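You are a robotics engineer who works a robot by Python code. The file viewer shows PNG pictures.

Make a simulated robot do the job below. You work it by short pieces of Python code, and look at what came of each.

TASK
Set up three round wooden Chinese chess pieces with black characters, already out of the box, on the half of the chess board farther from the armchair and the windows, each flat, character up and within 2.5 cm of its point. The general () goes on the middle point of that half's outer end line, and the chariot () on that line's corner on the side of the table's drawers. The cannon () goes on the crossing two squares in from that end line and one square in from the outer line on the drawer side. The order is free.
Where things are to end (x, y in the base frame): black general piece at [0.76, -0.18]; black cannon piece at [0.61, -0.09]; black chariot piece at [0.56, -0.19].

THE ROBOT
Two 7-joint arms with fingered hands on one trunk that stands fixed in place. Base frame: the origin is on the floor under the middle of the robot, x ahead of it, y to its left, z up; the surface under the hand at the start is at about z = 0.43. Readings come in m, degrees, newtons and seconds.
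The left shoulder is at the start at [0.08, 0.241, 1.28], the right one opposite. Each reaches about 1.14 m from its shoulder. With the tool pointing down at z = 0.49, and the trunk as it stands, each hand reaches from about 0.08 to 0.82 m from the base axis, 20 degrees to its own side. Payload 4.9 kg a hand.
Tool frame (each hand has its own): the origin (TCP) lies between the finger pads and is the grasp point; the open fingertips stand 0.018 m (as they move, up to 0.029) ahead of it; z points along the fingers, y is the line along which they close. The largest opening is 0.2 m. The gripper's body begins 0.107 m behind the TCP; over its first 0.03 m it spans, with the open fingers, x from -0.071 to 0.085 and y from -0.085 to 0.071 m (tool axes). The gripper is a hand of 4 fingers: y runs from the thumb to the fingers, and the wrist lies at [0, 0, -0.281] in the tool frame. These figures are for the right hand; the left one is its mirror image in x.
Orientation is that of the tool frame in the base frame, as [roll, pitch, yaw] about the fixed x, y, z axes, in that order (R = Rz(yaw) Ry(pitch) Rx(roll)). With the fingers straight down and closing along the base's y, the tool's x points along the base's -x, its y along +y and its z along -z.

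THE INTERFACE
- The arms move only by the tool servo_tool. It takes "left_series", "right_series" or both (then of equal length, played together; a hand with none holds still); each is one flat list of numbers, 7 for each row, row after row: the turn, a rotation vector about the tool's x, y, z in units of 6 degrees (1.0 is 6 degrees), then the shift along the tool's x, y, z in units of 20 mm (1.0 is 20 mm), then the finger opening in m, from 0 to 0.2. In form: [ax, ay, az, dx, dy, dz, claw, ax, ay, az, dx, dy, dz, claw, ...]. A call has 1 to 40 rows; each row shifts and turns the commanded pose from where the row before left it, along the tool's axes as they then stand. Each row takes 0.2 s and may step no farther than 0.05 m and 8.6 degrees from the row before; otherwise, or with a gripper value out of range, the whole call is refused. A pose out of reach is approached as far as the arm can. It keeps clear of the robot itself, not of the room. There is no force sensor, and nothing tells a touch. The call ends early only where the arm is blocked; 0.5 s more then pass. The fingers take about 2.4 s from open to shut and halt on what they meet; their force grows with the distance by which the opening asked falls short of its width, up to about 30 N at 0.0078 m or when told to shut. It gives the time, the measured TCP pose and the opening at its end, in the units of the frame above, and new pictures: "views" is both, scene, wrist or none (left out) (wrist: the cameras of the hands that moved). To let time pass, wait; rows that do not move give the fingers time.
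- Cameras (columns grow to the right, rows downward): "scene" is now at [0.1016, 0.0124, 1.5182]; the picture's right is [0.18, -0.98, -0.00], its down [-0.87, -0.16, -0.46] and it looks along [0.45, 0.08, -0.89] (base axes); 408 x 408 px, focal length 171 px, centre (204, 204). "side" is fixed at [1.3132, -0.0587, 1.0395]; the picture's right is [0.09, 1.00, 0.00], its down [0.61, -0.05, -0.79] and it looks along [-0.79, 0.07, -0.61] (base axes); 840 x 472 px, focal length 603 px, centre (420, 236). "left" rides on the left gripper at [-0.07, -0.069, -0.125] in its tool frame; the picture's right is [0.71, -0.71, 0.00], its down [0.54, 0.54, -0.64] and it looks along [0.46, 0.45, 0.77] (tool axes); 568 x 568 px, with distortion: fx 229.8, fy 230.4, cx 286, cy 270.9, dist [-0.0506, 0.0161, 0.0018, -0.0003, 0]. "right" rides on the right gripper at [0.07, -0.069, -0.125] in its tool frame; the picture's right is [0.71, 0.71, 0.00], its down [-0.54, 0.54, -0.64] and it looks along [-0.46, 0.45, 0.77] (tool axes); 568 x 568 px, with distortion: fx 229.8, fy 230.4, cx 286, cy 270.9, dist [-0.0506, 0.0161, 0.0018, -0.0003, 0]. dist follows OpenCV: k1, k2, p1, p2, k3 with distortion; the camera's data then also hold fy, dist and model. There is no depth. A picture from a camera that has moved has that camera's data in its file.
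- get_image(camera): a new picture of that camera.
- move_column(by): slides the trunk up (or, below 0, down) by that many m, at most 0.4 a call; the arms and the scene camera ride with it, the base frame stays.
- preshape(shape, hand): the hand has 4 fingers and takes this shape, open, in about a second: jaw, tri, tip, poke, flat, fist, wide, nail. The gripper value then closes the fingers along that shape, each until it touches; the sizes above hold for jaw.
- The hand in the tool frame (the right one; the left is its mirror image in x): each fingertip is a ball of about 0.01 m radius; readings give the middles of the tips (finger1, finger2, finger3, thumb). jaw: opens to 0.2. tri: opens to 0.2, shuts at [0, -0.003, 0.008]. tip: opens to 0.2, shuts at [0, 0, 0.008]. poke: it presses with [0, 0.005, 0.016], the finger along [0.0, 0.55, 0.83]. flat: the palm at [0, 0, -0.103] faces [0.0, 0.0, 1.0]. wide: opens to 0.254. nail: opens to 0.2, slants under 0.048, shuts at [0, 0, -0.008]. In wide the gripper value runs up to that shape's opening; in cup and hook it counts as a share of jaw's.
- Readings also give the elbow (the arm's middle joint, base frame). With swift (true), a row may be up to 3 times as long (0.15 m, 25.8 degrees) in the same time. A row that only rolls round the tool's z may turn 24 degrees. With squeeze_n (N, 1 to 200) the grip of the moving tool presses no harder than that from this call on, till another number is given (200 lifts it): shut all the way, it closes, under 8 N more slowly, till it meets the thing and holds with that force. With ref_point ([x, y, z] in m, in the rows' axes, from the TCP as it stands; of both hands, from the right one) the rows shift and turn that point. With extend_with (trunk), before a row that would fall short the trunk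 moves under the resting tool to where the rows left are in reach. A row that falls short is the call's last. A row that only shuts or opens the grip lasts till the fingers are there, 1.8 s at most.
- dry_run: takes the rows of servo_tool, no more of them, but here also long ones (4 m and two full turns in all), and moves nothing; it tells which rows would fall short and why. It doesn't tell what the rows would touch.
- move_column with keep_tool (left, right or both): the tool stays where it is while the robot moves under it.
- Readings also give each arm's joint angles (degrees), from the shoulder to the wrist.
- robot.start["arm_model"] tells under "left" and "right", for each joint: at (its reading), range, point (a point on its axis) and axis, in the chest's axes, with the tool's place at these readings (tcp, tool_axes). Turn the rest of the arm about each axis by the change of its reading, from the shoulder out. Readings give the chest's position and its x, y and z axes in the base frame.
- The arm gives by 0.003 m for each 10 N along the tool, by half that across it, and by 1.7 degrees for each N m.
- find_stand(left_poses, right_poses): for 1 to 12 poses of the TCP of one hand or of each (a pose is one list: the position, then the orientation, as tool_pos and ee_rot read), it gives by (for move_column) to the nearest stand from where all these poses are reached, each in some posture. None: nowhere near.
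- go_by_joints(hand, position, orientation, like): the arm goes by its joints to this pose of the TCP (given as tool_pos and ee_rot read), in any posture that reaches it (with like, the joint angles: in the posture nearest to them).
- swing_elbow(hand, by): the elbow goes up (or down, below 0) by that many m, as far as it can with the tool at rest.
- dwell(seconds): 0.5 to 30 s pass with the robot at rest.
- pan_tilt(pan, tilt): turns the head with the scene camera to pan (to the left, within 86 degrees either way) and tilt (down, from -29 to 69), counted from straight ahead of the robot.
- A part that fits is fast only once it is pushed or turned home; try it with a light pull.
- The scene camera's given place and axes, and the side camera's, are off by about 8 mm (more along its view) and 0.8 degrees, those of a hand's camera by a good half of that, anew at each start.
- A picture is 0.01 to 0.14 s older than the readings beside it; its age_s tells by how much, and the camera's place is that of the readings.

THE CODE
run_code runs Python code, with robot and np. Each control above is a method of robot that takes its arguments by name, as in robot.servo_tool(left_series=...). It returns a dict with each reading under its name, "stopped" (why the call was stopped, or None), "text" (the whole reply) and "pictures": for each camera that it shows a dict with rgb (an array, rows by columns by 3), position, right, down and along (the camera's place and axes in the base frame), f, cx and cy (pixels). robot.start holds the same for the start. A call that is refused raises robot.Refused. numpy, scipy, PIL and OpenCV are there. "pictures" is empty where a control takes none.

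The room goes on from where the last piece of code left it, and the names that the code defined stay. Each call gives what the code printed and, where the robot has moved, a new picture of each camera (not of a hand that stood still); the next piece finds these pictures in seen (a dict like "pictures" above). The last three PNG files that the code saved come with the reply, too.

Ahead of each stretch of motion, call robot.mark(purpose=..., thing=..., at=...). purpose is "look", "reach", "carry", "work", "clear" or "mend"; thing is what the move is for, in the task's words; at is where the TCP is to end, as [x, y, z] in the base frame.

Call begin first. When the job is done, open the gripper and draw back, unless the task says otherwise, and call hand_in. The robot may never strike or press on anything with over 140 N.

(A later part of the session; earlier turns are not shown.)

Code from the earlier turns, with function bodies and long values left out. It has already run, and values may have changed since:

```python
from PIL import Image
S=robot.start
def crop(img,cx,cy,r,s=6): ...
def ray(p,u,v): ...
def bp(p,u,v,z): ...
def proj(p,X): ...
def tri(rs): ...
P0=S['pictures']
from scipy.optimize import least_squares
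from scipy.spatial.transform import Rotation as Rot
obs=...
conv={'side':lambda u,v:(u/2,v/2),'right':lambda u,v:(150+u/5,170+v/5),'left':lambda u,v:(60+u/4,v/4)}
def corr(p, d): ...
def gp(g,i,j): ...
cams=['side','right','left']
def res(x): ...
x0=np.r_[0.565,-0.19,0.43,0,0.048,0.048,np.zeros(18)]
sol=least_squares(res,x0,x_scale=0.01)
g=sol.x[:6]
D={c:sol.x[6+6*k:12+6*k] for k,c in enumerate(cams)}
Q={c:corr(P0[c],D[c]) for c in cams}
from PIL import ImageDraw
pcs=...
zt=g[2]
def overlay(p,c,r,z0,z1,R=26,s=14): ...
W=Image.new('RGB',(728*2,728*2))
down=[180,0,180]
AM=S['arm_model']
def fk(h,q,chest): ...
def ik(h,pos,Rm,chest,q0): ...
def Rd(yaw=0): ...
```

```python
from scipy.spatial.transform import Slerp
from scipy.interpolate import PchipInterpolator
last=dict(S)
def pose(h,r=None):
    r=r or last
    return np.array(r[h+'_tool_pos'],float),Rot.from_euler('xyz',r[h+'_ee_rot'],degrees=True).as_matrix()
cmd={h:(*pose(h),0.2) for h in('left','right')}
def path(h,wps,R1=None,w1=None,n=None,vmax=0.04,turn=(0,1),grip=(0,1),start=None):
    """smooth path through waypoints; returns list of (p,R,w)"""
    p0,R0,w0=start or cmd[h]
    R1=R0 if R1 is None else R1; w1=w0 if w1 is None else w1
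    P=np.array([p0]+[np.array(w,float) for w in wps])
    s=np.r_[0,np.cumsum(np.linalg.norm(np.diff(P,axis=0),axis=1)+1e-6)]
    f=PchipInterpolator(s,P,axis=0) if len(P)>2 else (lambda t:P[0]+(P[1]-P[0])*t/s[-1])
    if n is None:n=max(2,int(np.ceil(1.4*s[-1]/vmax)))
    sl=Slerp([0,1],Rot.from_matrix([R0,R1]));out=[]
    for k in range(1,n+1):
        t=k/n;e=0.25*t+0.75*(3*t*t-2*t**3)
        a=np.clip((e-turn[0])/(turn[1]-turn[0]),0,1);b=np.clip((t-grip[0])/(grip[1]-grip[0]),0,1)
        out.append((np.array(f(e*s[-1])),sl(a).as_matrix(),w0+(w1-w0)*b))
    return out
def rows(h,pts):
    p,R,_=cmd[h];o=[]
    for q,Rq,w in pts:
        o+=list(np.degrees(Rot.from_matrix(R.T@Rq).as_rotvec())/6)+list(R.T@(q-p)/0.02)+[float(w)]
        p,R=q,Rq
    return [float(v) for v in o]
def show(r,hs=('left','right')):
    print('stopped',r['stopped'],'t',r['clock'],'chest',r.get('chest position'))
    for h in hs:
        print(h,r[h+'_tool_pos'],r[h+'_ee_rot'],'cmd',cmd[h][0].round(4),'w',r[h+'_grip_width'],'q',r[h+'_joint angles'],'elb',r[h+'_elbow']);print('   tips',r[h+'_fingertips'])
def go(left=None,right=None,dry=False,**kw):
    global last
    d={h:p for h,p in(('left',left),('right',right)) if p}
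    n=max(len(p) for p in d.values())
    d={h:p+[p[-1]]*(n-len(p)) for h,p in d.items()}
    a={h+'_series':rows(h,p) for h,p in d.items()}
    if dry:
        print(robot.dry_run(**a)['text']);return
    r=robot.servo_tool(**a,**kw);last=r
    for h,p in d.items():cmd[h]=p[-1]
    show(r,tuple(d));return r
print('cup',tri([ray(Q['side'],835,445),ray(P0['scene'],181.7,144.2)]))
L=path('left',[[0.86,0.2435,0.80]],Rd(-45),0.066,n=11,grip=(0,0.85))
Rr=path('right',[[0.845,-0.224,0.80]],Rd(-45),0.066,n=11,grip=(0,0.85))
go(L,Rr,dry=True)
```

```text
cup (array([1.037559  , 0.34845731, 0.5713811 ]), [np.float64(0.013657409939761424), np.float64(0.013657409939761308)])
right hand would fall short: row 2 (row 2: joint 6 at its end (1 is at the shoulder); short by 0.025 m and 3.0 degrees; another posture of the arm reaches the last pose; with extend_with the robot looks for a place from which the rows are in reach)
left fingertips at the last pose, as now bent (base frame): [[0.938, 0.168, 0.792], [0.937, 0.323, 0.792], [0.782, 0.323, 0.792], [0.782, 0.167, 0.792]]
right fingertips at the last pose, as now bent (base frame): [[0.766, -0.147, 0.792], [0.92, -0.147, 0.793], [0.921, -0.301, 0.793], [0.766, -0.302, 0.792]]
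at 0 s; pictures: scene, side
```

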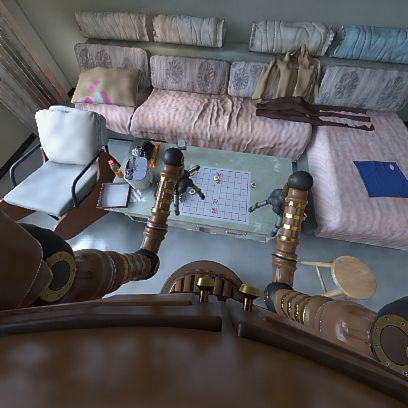

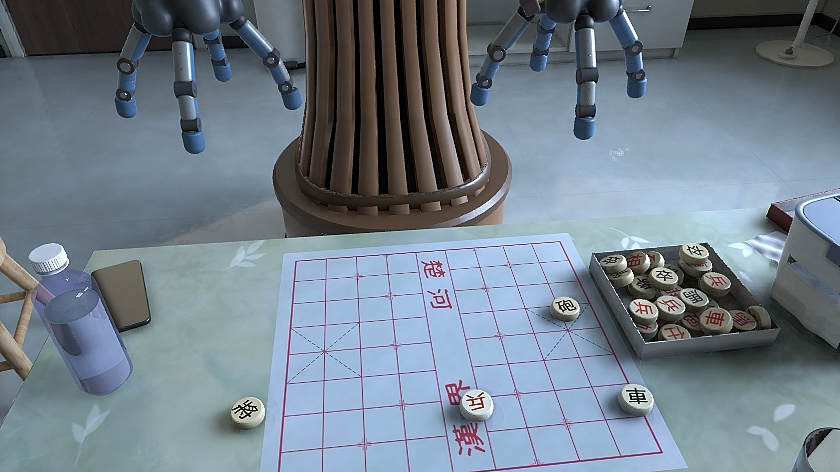

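```python
L=path('left',[[0.70,0.226,0.70],[0.875,0.2435,0.78]],Rd(-45),0.066,n=12,grip=(0,0.8))
Rr=path('right',[[0.68,-0.248,0.695],[0.85,-0.224,0.78]],Rd(-45),0.066,n=12,grip=(0,0.8))
go(L,Rr,dry=True)
for h,pp in(('left',L),('right',Rr)):
    q=np.array(AM[h]['at'])
    for p,R,w in pp:
        q,e,er=ik(h,p,R,np.array([0.005,0,1.28]),q);print(h,p.round(3),q.round(0),round(e,1),round(er,1))
```

```text
every row is in reach
left fingertips at the last pose, as now bent (base frame): [[0.953, 0.168, 0.772], [0.952, 0.323, 0.772], [0.797, 0.323, 0.772], [0.797, 0.167, 0.772]]
right fingertips at the last pose, as now bent (base frame): [[0.771, -0.147, 0.772], [0.926, -0.147, 0.773], [0.926, -0.301, 0.773], [0.771, -0.302, 0.772]]
left [0.561 0.211 0.696] [  12.    6.  -17.  109.    2. -115.   94.] 0.0 0.0
left [0.583 0.213 0.696] [  13.    9.  -18.  106.    3. -114.   92.] 0.0 0.0
left [0.611 0.216 0.697] [  12.   12.  -18.  101.    4. -113.   88.] 0.0 0.0
left [0.645 0.22  0.698] [  12.   17.  -18.   96.    6. -112.   84.] 0.0 0.0
left [0.682 0.224 0.699] [  12.   21.  -18.   89.    7. -110.   80.] 0.0 0.0
left [0.719 0.228 0.702] [  12.   27.  -19.   82.    9. -107.   75.] 0.0 0.0
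left [0.756 0.232 0.711] [  11.   32.  -19.   75.   10. -105.   70.] 0.0 0.0
left [0.79  0.235 0.726] [  11.   37.  -20.   68.   12. -103.   65.] 0.0 0.0
left [0.821 0.238 0.743] [  10.   43.  -20.   61.   14. -102.   61.] 0.0 0.0
left [0.846 0.241 0.759] [   9.   47.  -20.   55.   15. -100.   57.] 0.0 0.0
left [0.864 0.243 0.772] [  9.  51. -20.  50.  16. -99.  54.] 0.0 0.0
left [0.875 0.244 0.78 ] [  8.  53. -20.  46.  16. -98.  52.] 0.0 0.0
right [ 0.533 -0.271  0.692] [  59.    4.  -58.  112.    4. -115.  -88.] 0.0 0.0
right [ 0.555 -0.267  0.692] [  55.    9.  -57.  109.    8. -114.  -81.] 0.0 0.0
right [ 0.585 -0.262  0.692] [  50.   14.  -55.  105.   12. -113.  -72.] 0.0 0.0
right [ 0.619 -0.257  0.693] [  44.   19.  -53.   99.   16. -111.  -65.] 0.0 0.0
right [ 0.656 -0.252  0.694] [  39.   24.  -50.   93.   19. -108.  -58.] 0.0 0.0
right [ 0.694 -0.246  0.696] [  33.   29.  -47.   86.   22. -106.  -51.] 0.0 0.0
right [ 0.731 -0.241  0.706] [  28.   33.  -44.   80.   23. -104.  -46.] 0.0 0.0
right [ 0.765 -0.236  0.721] [  24.   38.  -42.   74.   25. -103.  -41.] 0.0 0.0
right [ 0.796 -0.231  0.74 ] [  21.   42.  -40.   68.   26. -102.  -37.] 0.0 0.0
right [ 0.821 -0.228  0.757] [  18.   46.  -38.   62.   27. -101.  -33.] 0.0 0.0
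right [ 0.839 -0.225  0.772] [  16.   49.  -37.   58.   28. -100.  -31.] 0.0 0.0
right [ 0.85  -0.224  0.78 ] [  15.   51.  -36.   56.   28. -100.  -30.] 0.0 0.0
at 0 s; pictures: scene, side
```

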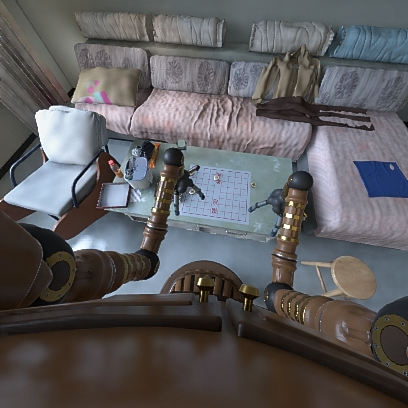

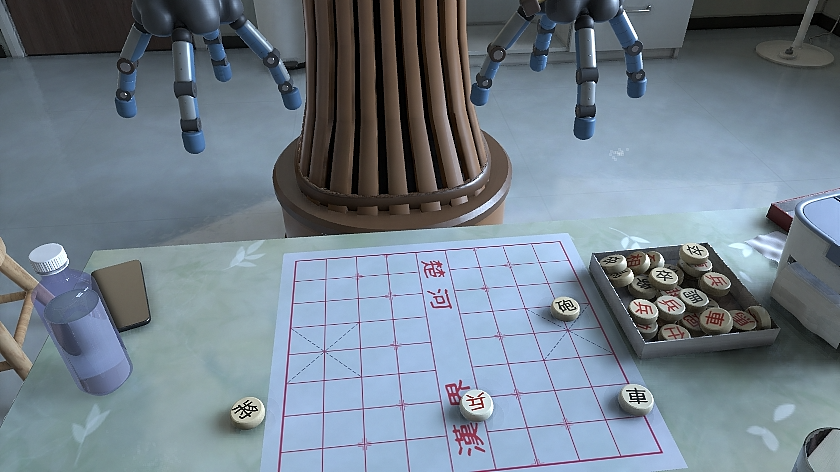

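```python
robot.mark(purpose='reach',thing='black general piece (right hand) and black chariot piece (left hand)',at=[0.85,-0.224,0.54])
r=go(L,Rr)
ok=r['stopped'] is None and all(np.linalg.norm(pose(h)[0]-cmd[h][0])<0.01 for h in('left','right'))
if ok:
    r=robot.move_column(by=-0.24);last=r
    for h in cmd:cmd[h]=(cmd[h][0]+[0,0,-0.24],cmd[h][1],cmd[h][2])
    show(r);print(r['text'])
```

```text
stopped None t 3.6 chest [0.008, -0.0001, 1.2806]
left [0.8724, 0.245, 0.7802] [-180.0, 0.1, 135.2] cmd [0.875  0.2435 0.78  ] w 0.0657 q [8.6, 52.0, -20.2, 49.7, 16.0, -99.2, 52.0] elb [0.4535, 0.2818, 1.0379]
   tips [[-0.0421, -0.0001, 0.0073], [-0.0001, 0.042, 0.0077], [0.0415, -0.0009, 0.0076], [0.0005, -0.0432, 0.0077]]
right [0.8464, -0.224, 0.7806] [179.9, -0.1, 135.0] cmd [ 0.85  -0.224  0.78 ] w 0.0651 q [-0.5, 46.2, -1.3, 58.5, 1.1, -104.4, -43.3] elb [0.4276, -0.2383, 1.0004]
   tips [[0.0436, 0.0002, 0.0081], [0.0004, 0.0427, 0.0083], [-0.0418, -0.0001, 0.0084], [0.0008, -0.0431, 0.008]]
stopped None t 7.1 chest [0.0057, 0.0001, 1.042]
left [0.8731, 0.2451, 0.5392] [-180.0, 0.1, 135.2] cmd [0.875  0.2435 0.54  ] w 0.066 q [8.8, 52.4, -20.9, 48.9, 16.7, -98.7, 52.1] elb [0.4569, 0.2839, 0.7999]
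   tips [[-0.0421, -0.0001, 0.0073], [-0.0001, 0.042, 0.0077], [0.0429, -0.0004, 0.0084], [0.0005, -0.0432, 0.0077]]
right [0.846, -0.2247, 0.5405] [179.9, -0.1, 135.0] cmd [ 0.85  -0.224  0.54 ] w 0.0652 q [-0.8, 46.3, -0.8, 58.1, 0.7, -104.1, -43.6] elb [0.4319, -0.2364, 0.762]
   tips [[0.0436, 0.0002, 0.0081], [0.0004, 0.0427, 0.0083], [-0.0428, -0.0004, 0.0083], [0.0008, -0.0431, 0.008]]
clock: 7.1
left_tool_pos: [0.8731, 0.2451, 0.5392]
left_ee_rot: [-180.0, 0.1, 135.2]
left_grip_width: 0.066
left_shape: jaw
left_fingertips: [[-0.0421, -0.0001, 0.0073], [-0.0001, 0.042, 0.0077], [0.0429, -0.0004, 0.0084], [0.0005, -0.0432, 0.0077]]
left_joint angles: [8.8, 52.4, -20.9, 48.9, 16.7, -98.7, 52.1]
left_elbow: [0.4569, 0.2839, 0.7999]
right_tool_pos: [0.846, -0.2247, 0.5405]
right_ee_rot: [179.9, -0.1, 135.0]
right_grip_width: 0.0652
right_shape: jaw
right_fingertips: [[0.0436, 0.0002, 0.0081], [0.0004, 0.0427, 0.0083], [-0.0428, -0.0004, 0.0083], [0.0008, -0.0431, 0.008]]
right_joint angles: [-0.8, 46.3, -0.8, 58.1, 0.7, -104.1, -43.6]
right_elbow: [0.4319, -0.2364, 0.762]
trunk travel left (down, up): [-0.058, 0.782]
chest position: [0.0057, 0.0001, 1.042]
chest axes: [[1.0, 0.0, -0.006], [0.0, 1.0, -0.0002], [0.006, 0.0002, 1.0]]
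head pan, tilt: [10.6, 62.7]
at 7 s; pictures: scene, right, left, side
```

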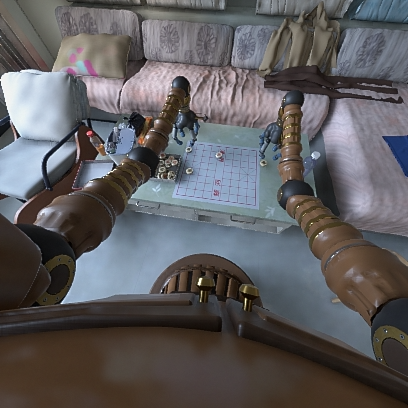

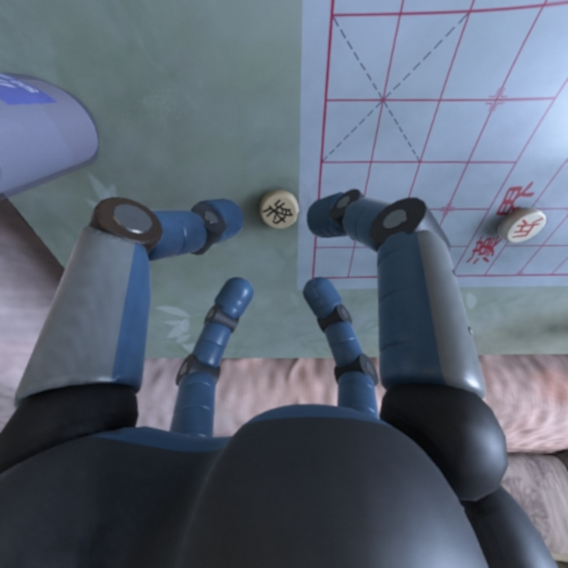

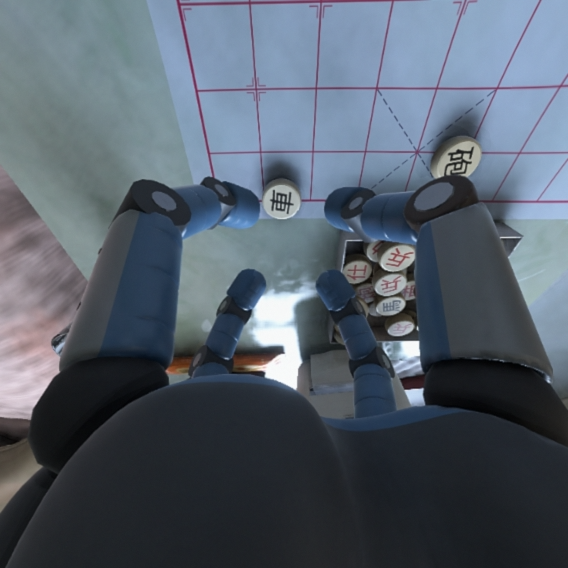

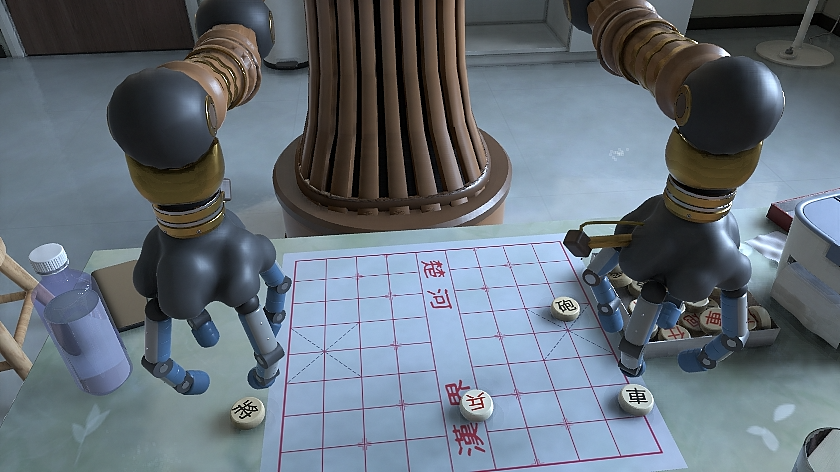

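```python
from scipy.ndimage import map_coordinates,gaussian_filter
P1={k:dict(v) for k,v in seen.items()}
def lineobs(p,d,g,rng=4):
    q=corr(p,d);im=p['rgb'].astype(float)
    red=gaussian_filter((im[...,0]-im[...,1])/(im.mean(2)+20),0.6)
    out=[]
    segs=[((i,j),(1,0)) for i in range(8) for j in range(10)]+[((i,j),(0,1)) for i in range(9) for j in range(9) if j!=4 or i in(0,8)]
    for (i,j),(a,b) in segs:
        for t in(0.35,0.5,0.65):
            X=gp(g,i+a*t,j+b*t);v=X-q['position']
            if v@q['along']<0.5*np.linalg.norm(v):continue
            u=proj(q,X);u2=proj(q,gp(g,i+a*(t+.05),j+b*(t+.05)))
            if not(6<u[0]<im.shape[1]-6 and 6<u[1]<im.shape[0]-6):continue
            tv=(u2-u)/np.linalg.norm(u2-u);nv=np.array([-tv[1],tv[0]])
            s=np.arange(-rng,rng+.01,0.25)
            pr=np.mean([map_coordinates(red,[(u[1]+s*nv[1]+k*tv[1]-.5),(u[0]+s*nv[0]+k*tv[0]-.5)],order=1) for k in(-1,0,1)],0)
            k=pr.argmax();base=max(pr[0],pr[-1])
            if pr[k]-base<0.07 or abs(pr[0]-pr[-1])>0.05:continue
            w=np.clip(pr-base-(pr[k]-base)*0.4,0,None);sc=(w@s)/w.sum()
            out.append((i+a*t,j+b*t,u+sc*nv,nv))
    return out
views=[('side',P0['side']),('right',P0['right']),('left',P0['left']),('right',P1['right']),('left',P1['left'])]
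def fit(views,g,D,its=(5,3.5)):
    for rng in its:
        O=[lineobs(p,D[c],g,rng) for c,p in views]
        def res2(x):
            gg=x[:6];r=[]
            for n,((c,p),o) in enumerate(zip(views,O)):
                k=cams.index(c);e=x[24+6*n:30+6*n];q=corr(p,x[6+6*k:12+6*k]+e)
                rr=np.array([(proj(q,gp(gg,i,j))-u)@nv/0.5 for i,j,u,nv in o]);r+=list(np.sign(rr)*np.sqrt(np.log1p(rr**2)))
                r+=list(e[:3]/0.0006)+list(e[3:]/np.radians(0.12))
            for k,c in enumerate(cams):
                d=x[6+6*k:12+6*k];f=1 if c=='side' else 0.55
                r+=list(d[:3]/(0.005*f))+list(d[3:]/np.radians(0.5*f))
            r+=[(gg[2]-0.43)/0.004]
            for ij,t in [((4,0),(0.76,-0.18)),((1,2),(0.61,-0.09)),((0,0),(0.56,-0.19))]:r+=list((gp(gg,*ij)[:2]-t)/0.003)
            return np.array(r)
        s=least_squares(res2,np.r_[g,D['side'],D['right'],D['left'],np.zeros(6*len(views))],x_scale=0.01,max_nfev=12)
        g=s.x[:6];D={c:s.x[6+6*k:12+6*k] for k,c in enumerate(cams)}
        print([len(o) for o in O],g.round(4),round(s.cost,1),np.sqrt(np.diag(np.linalg.inv(s.jac.T@s.jac)))[:3].round(4))
    for c in cams:print(c,D[c][:3].round(4),np.degrees(D[c][3:]).round(2))
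    return g,D,[corr(p,D[c]+s.x[24+6*n:30+6*n]) for n,(c,p) in enumerate(views)]
g2,D2,QV=fit(views,g,D)
zt=g2[2]
W=Image.new('RGB',(728*2,728))
W.paste(overlay(QV[3],pcs['gen'],0.019,zt,zt+0.0145),(0,0));W.paste(overlay(QV[4],pcs['cha'],0.019,zt,zt+0.0145),(728,0));W.save('a.png')
```

```text
[393, 42, 97, 98, 78] [ 0.5606 -0.1893  0.4317  0.0176  0.0491  0.0478] 25.3 [0.0011 0.001  0.0019]
[400, 36, 96, 110, 87] [ 0.5606 -0.1893  0.4317  0.0176  0.0491  0.0478] 22.1 [0.0011 0.001  0.0019]
side [-0.0004 -0.0019 -0.0032] [0.27 0.05 0.39]
right [ 0.0058 -0.0027  0.0001] [0.18 0.01 0.03]
left [-0.0012  0.0015  0.0012] [ 0.28 -0.13 -0.39]
at 7 s; pictures: a.png
```

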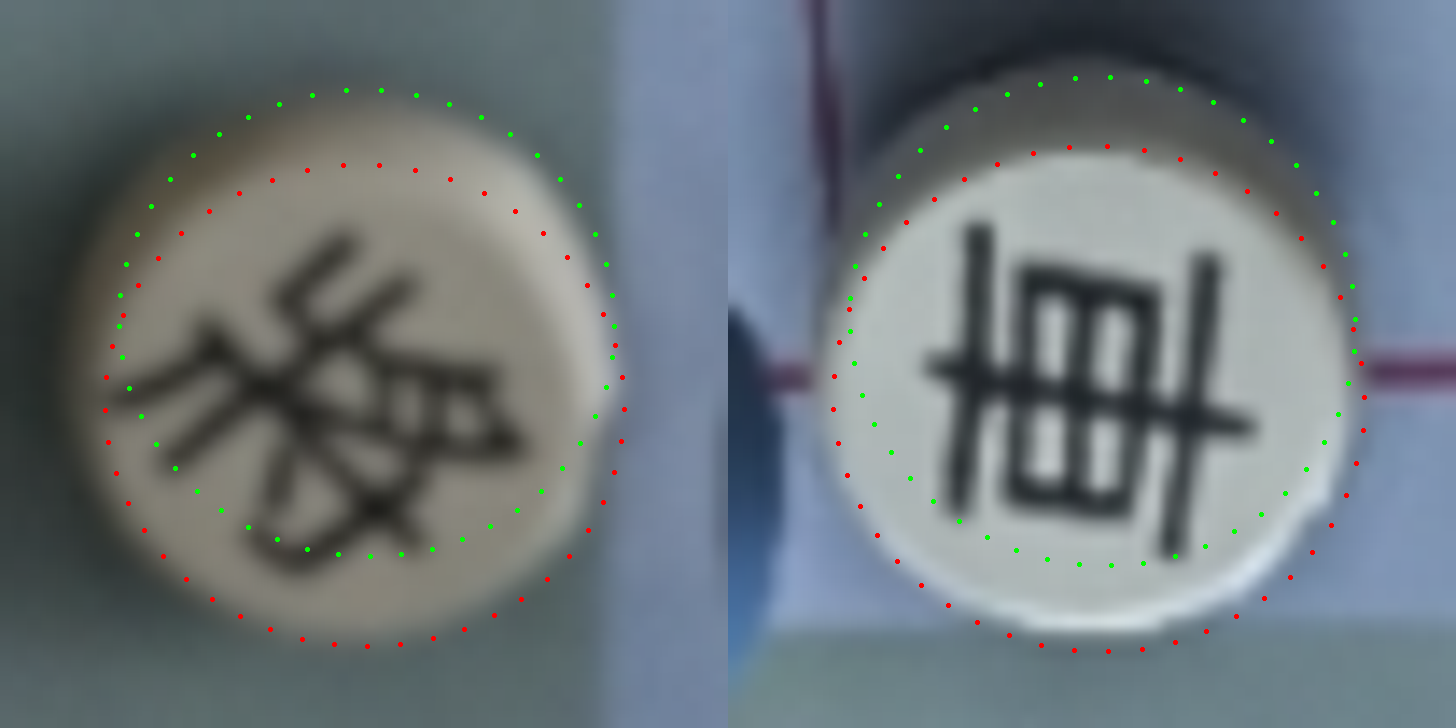

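```python
pcs['gen']=np.array([0.8513,-0.2255]);pcs['cha']=np.array([0.8778,0.2427])
def sync(h):cmd[h]=(*pose(h),cmd[h][2])
sync('right')
robot.mark(purpose='reach',thing='black general piece',at=[*pcs['gen'],0.450])
pp=path('right',[[*pcs['gen'],0.48],[*pcs['gen'],0.4503]],Rd(-45),n=7)
r=go(right=pp)
```

```text
stopped None t 9.0 chest [0.0057, 0.0001, 1.042]
right [0.8534, -0.2269, 0.4511] [-180.0, 0.4, 135.1] cmd [ 0.8513 -0.2255  0.4503] w 0.0652 q [-0.7, 46.7, -1.2, 45.0, 0.6, -91.1, -43.5] elb [0.4342, -0.2374, 0.7645]
   tips [[0.0436, 0.0002, 0.0081], [0.0004, 0.0427, 0.0083], [-0.0428, -0.0004, 0.0083], [0.0008, -0.0431, 0.008]]
at 9 s; pictures: scene, right, side
```

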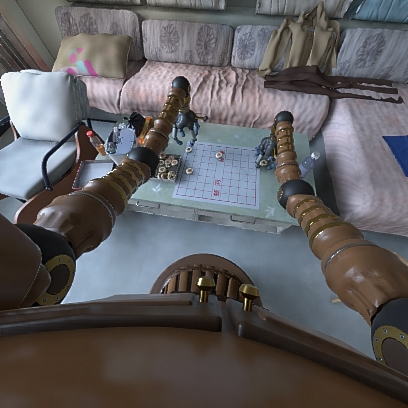

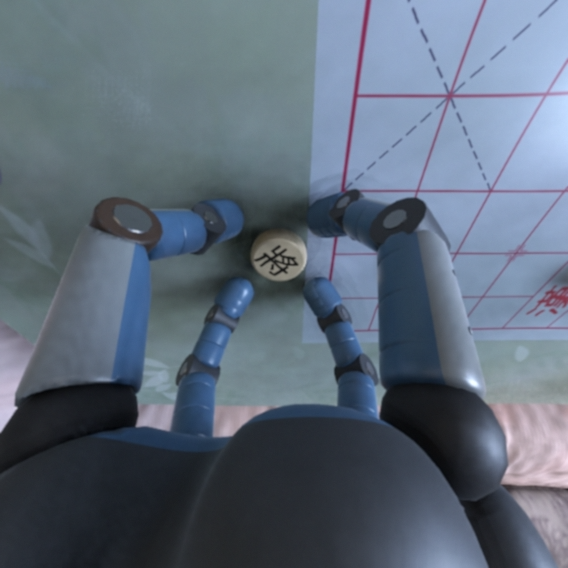

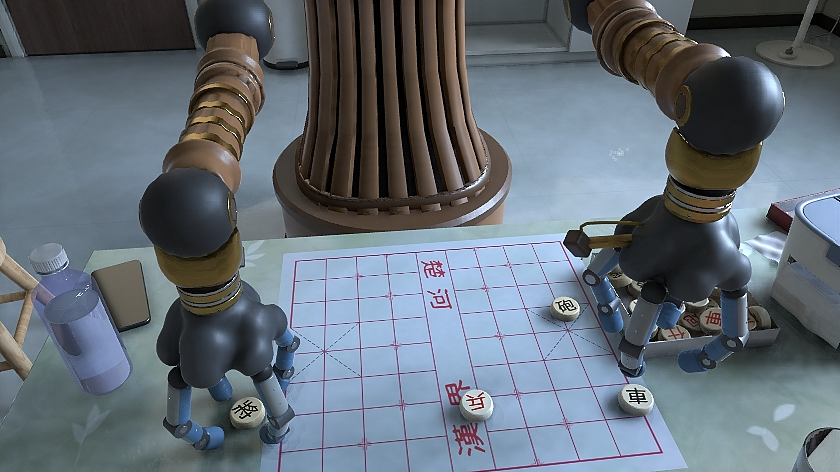

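```python
P2={k:dict(v) for k,v in seen.items()}
def tipsw(h,r=None):
    r=r or last;p,R=pose(h,r);return [p+R@np.array(t) for t in r[h+'_fingertips']]
def tipview(q,h,c,R=70,s=6,piece=None):
    uv=proj(q,c);x0=int(uv[0])-R;y0=int(uv[1])-R
    im=Image.fromarray(q['rgb']).crop((x0,y0,x0+2*R,y0+2*R)).resize((2*R*s,2*R*s),Image.BICUBIC);d=ImageDraw.Draw(im)
    for T in tipsw(h):
        v=T-q['position'];v/=np.linalg.norm(v);a=np.cross(v,[1,0.3,0]);a/=np.linalg.norm(a);b=np.cross(v,a)
        for t in np.linspace(0,2*np.pi,24):
            u,w=(proj(q,T+0.01*(a*np.cos(t)+b*np.sin(t)))-[x0,y0])*s;d.ellipse([u-1.5,w-1.5,u+1.5,w+1.5],fill='yellow')
    if piece is not None:
        for z,col in((piece[2],'lime'),(piece[2]+0.0145,'red')):
            for t in np.linspace(0,2*np.pi,36):
                u,w=(proj(q,[piece[0]+.019*np.cos(t),piece[1]+.019*np.sin(t),z])-[x0,y0])*s;d.ellipse([u-1.5,w-1.5,u+1.5,w+1.5],fill=col)
    return im
views.append(('right',P2['right']))
g3,D3,QV=fit(views,g2,D2,its=(4,))
W=Image.new('RGB',(1680,840));c=[*pcs['gen'],0.44]
W.paste(tipview(QV[-1],'right',c,piece=[*pcs['gen'],zt]),(0,0));W.paste(tipview(corr(P2['side'],D3['side']),'right',c,piece=[*pcs['gen'],zt]),(840,0));W.save('a.png')
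```

```text
[400, 39, 97, 112, 96, 23] [ 0.5605 -0.1894  0.4314  0.0173  0.0492  0.0479] 27.1 [0.0011 0.001  0.0019]
side [-0.0004 -0.0016 -0.0041] [0.28 0.06 0.39]
right [ 0.0057 -0.0034 -0.0004] [0.12 0.04 0.06]
left [-0.0015  0.0017  0.0013] [ 0.28 -0.13 -0.37]
at 9 s; pictures: a.png
```

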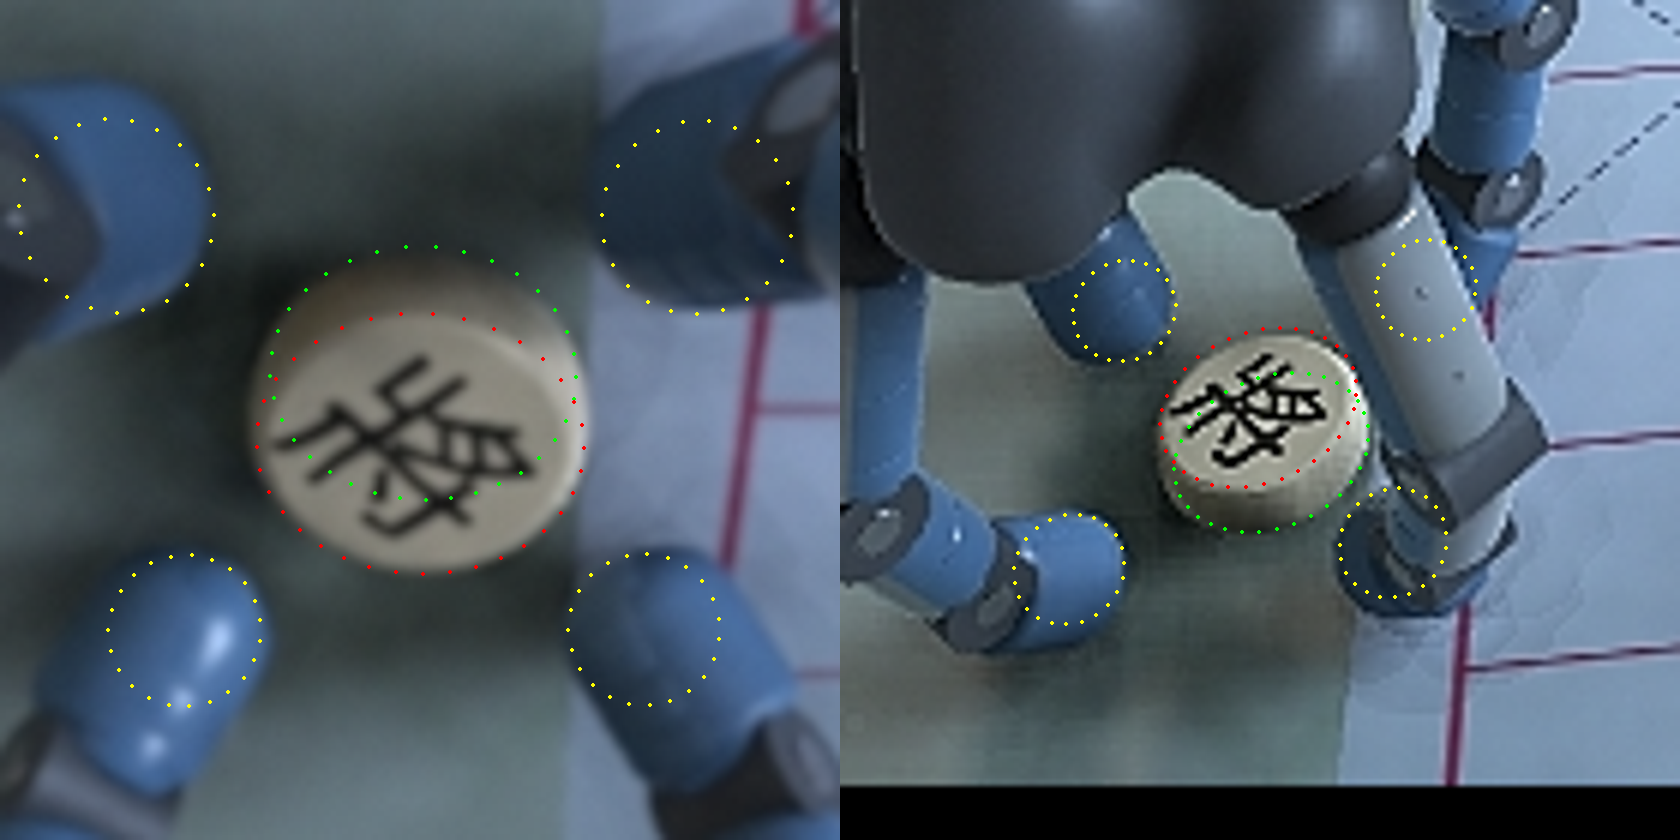

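```python
p,R,w=cmd['right'];p2=p+[-0.0015,0.001,-0.001]
r=go(right=[(p2,R,0.054),(p2,R,0.0)],squeeze_n=8)
```

```text
stopped None t 10.3 chest [0.0055, 0.0002, 1.042]
right [0.8508, -0.224, 0.4504] [179.9, 0.4, 135.1] cmd [ 0.8498 -0.2245  0.4493] w 0.0395 q [-0.8, 46.3, -1.2, 45.6, 0.6, -91.3, -43.5] elb [0.4337, -0.2332, 0.7625]
   tips [[0.0282, -0.0002, 0.0081], [0.0002, 0.0271, 0.0091], [-0.0311, 0.0001, 0.0088], [0.0002, -0.03, 0.0081]]
at 10 s; pictures: scene, right, side
```

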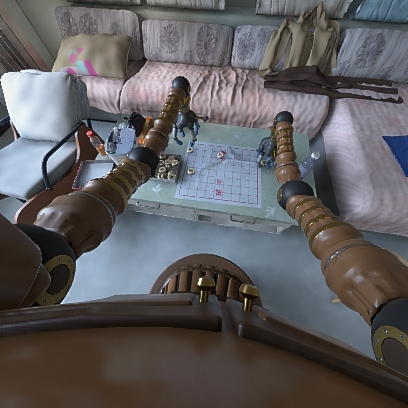

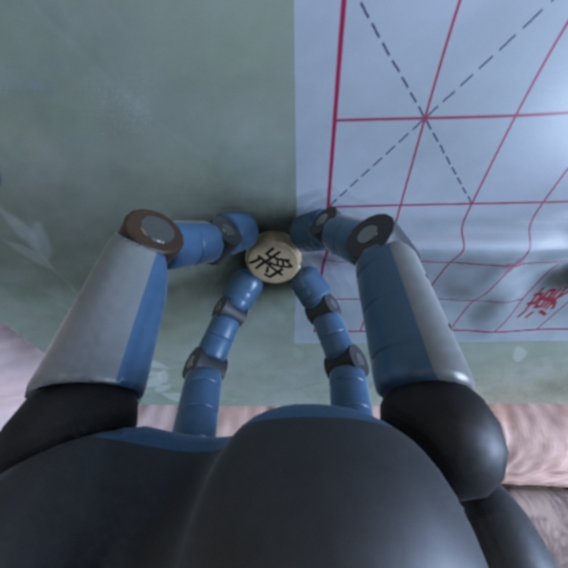

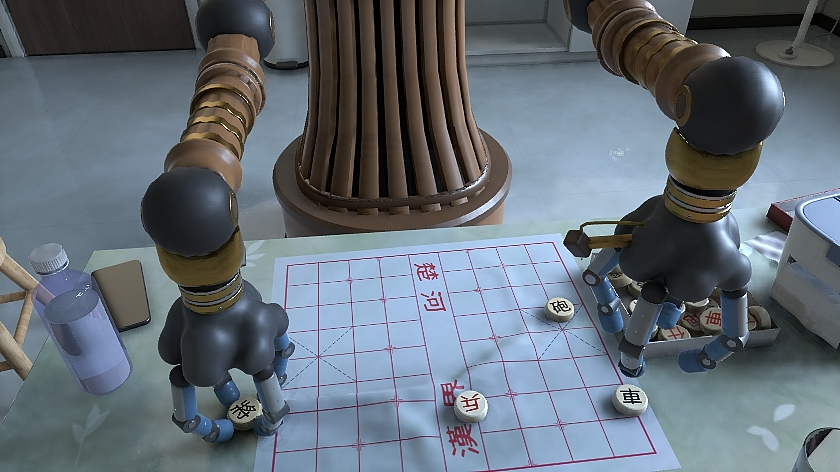

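```python
P3={k:dict(v) for k,v in seen.items()}
Image.fromarray(P3['side']['rgb']).crop((160,220,720,472)).resize((1680,756),Image.BICUBIC).save('b.png')
Image.fromarray(P3['right']['rgb']).crop((200,130,568,380)).resize((1472,1000),Image.BICUBIC).save('c.png')
W=Image.new('RGB',(1680,840));c=[*pcs['gen'],0.44]
W.paste(tipview(corr(P3['right'],D3['right']),'right',c,piece=[*pcs['gen'],zt]),(0,0));W.paste(tipview(corr(P3['side'],D3['side']),'right',c,piece=[*pcs['gen'],zt]),(840,0));W.save('a.png')
```

```text
at 10 s; pictures: b.png, c.png, a.png
```

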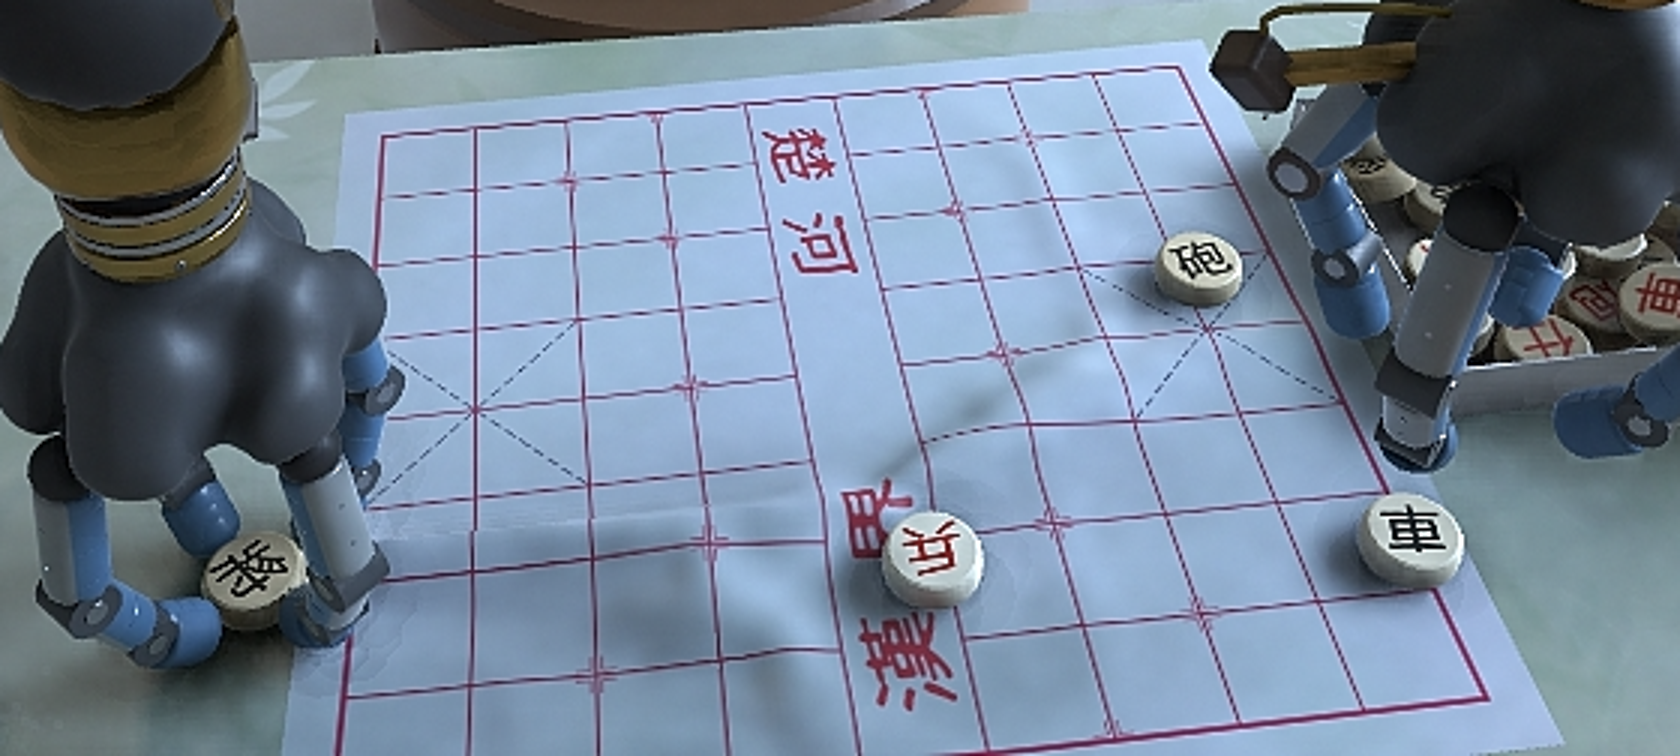

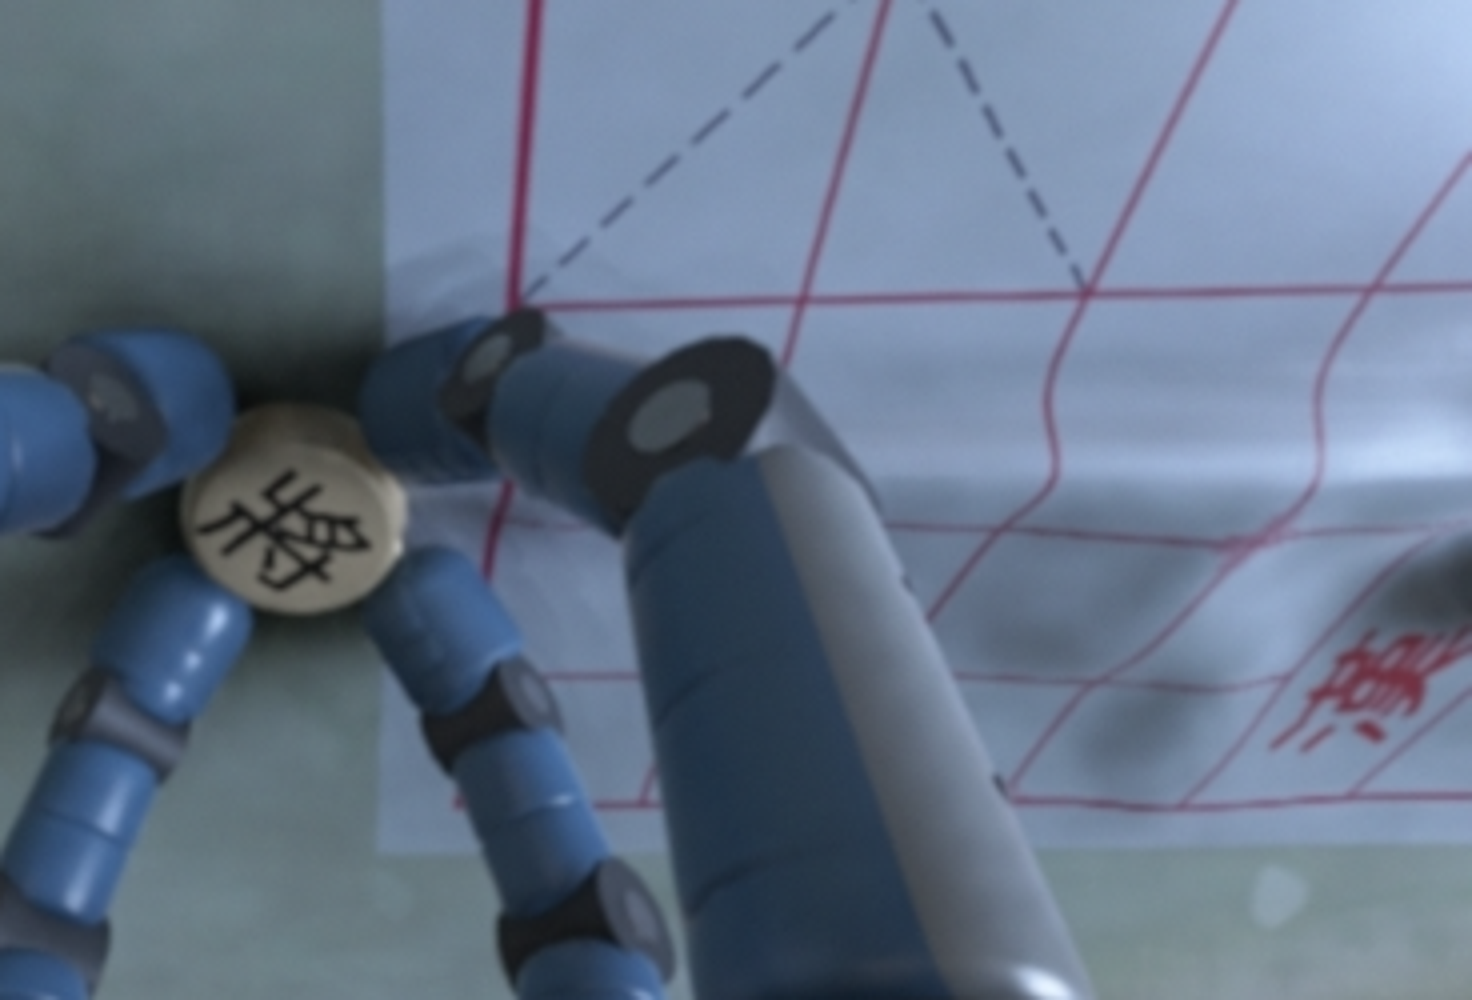

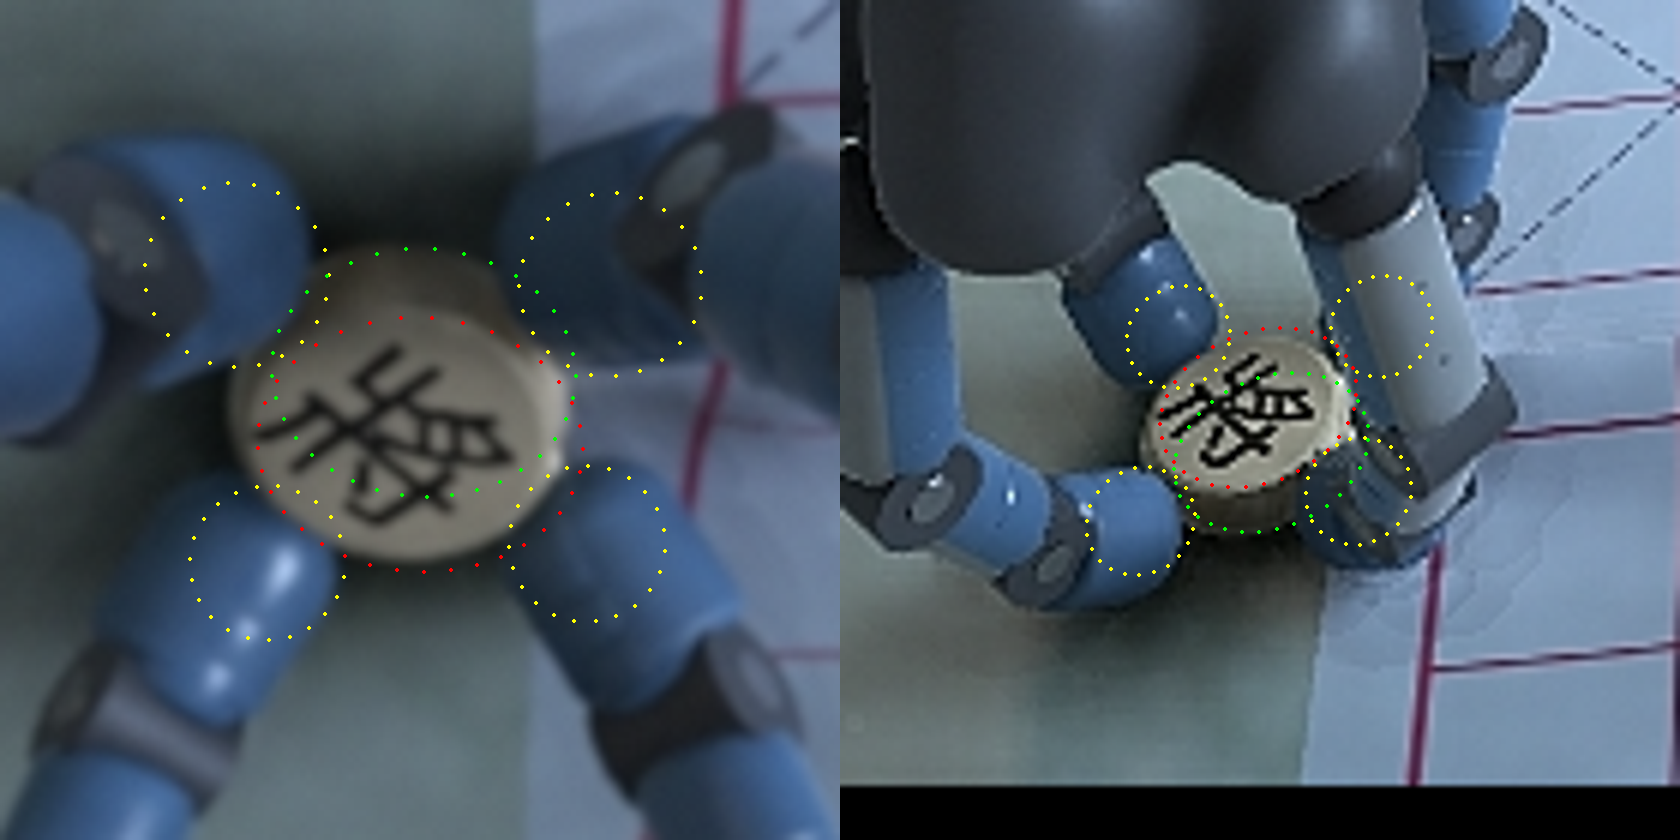

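```python
robot.mark(purpose='carry',thing='black general piece',at=[0.758,-0.188,0.452])
p,R,w=cmd['right']
r=go(right=[(p+[0,0,dz],R,0.0) for dz in(0.004,0.012,0.023,0.034,0.04)])
```

```text
stopped None t 12.1 chest [0.0057, 0.0001, 1.042]
right [0.8505, -0.2246, 0.4877] [-180.0, 0.4, 135.1] cmd [ 0.8498 -0.2245  0.4893] w 0.0372 q [-0.7, 46.1, -1.3, 51.3, 0.6, -96.8, -43.4] elb [0.4293, -0.2374, 0.7618]
   tips [[0.0242, -0.0005, 0.0084], [0.0015, 0.0257, 0.0082], [-0.0312, -0.0001, 0.0087], [-0.0002, -0.0294, 0.0075]]
at 12 s; pictures: scene, right, side
```

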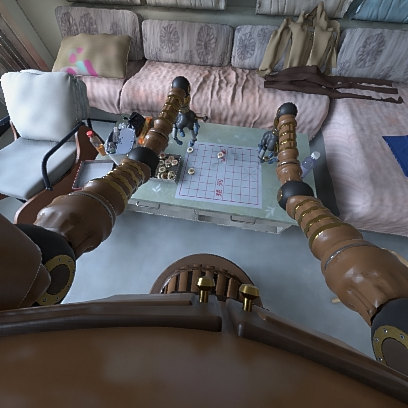

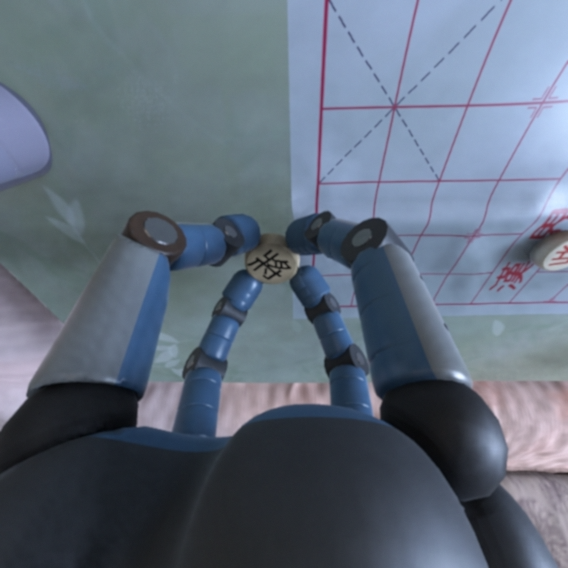

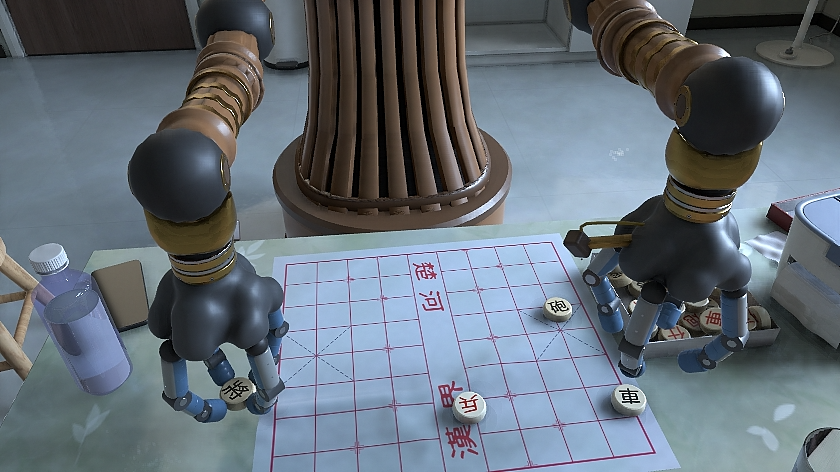

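```python
P4={k:dict(v) for k,v in seen.items()}
qs=corr(P4['side'],D3['side']);qr=corr(P4['right'],D3['right'])
def gridfit(vs,g0,its=(8,5,3.5),sel=lambda i,j:True):
    g=g0.copy()
    for rng in its:
        O=[[o for o in lineobs(p,d,g,rng) if sel(o[0],o[1])] for p,d in vs]
        def f(x):
            gg=g.copy();gg[[0,1,3]]=x;r=[]
            for (p,d),o in zip(vs,O):
                q=corr(p,d);r+=[(proj(q,gp(gg,i,j))-u)@nv for i,j,u,nv in o]
            return np.array(r)
        s=least_squares(f,g[[0,1,3]],x_scale=0.01,loss='cauchy',f_scale=0.7);g[[0,1,3]]=s.x
    print([len(o) for o in O],g.round(4),'med px',np.median(np.abs(s.fun)).round(2))
    return g
g0=g3.copy();g0[0]+=0.006;g0[1]-=0.012
g4=gridfit([(P4['side'],D3['side']),(P4['right'],D3['right'])],g0,sel=lambda i,j:i<=5)
for ij in[(4,0),(1,2),(0,0)]:print(ij,gp(g3,*ij).round(4),gp(g4,*ij).round(4))
W=Image.new('RGB',(1680,840));p,R=pose('right');c=p+[0,0,-0.01]
pc=[p[0],p[1]-0.003,p[2]-0.019]
W.paste(tipview(qr,'right',c,R=42,s=10,piece=pc),(0,0));W.paste(tipview(qs,'right',c,R=42,s=10,piece=pc),(840,0));W.save('a.png')
im=Image.fromarray(P4['side']['rgb']).crop((160,220,720,472)).resize((1680,756),Image.BICUBIC);d=ImageDraw.Draw(im)
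for i in range(9):
    for j in range(10):
        u,v=(proj(qs,gp(g4,i,j))-[160,220])*3;d.ellipse([u-2,v-2,u+2,v+2],fill='lime')
im.save('b.png')
```

```text
[256, 36] [ 0.5683 -0.2038  0.4314  0.0366  0.0492  0.0479] med px 0.11
(4, 0) [ 0.757  -0.186   0.4314] [ 0.7648 -0.1966  0.4314]
(1, 2) [ 0.6079 -0.0928  0.4314] [ 0.6139 -0.1062  0.4314]
(0, 0) [ 0.5605 -0.1894  0.4314] [ 0.5683 -0.2038  0.4314]
at 12 s; pictures: a.png, b.png
```

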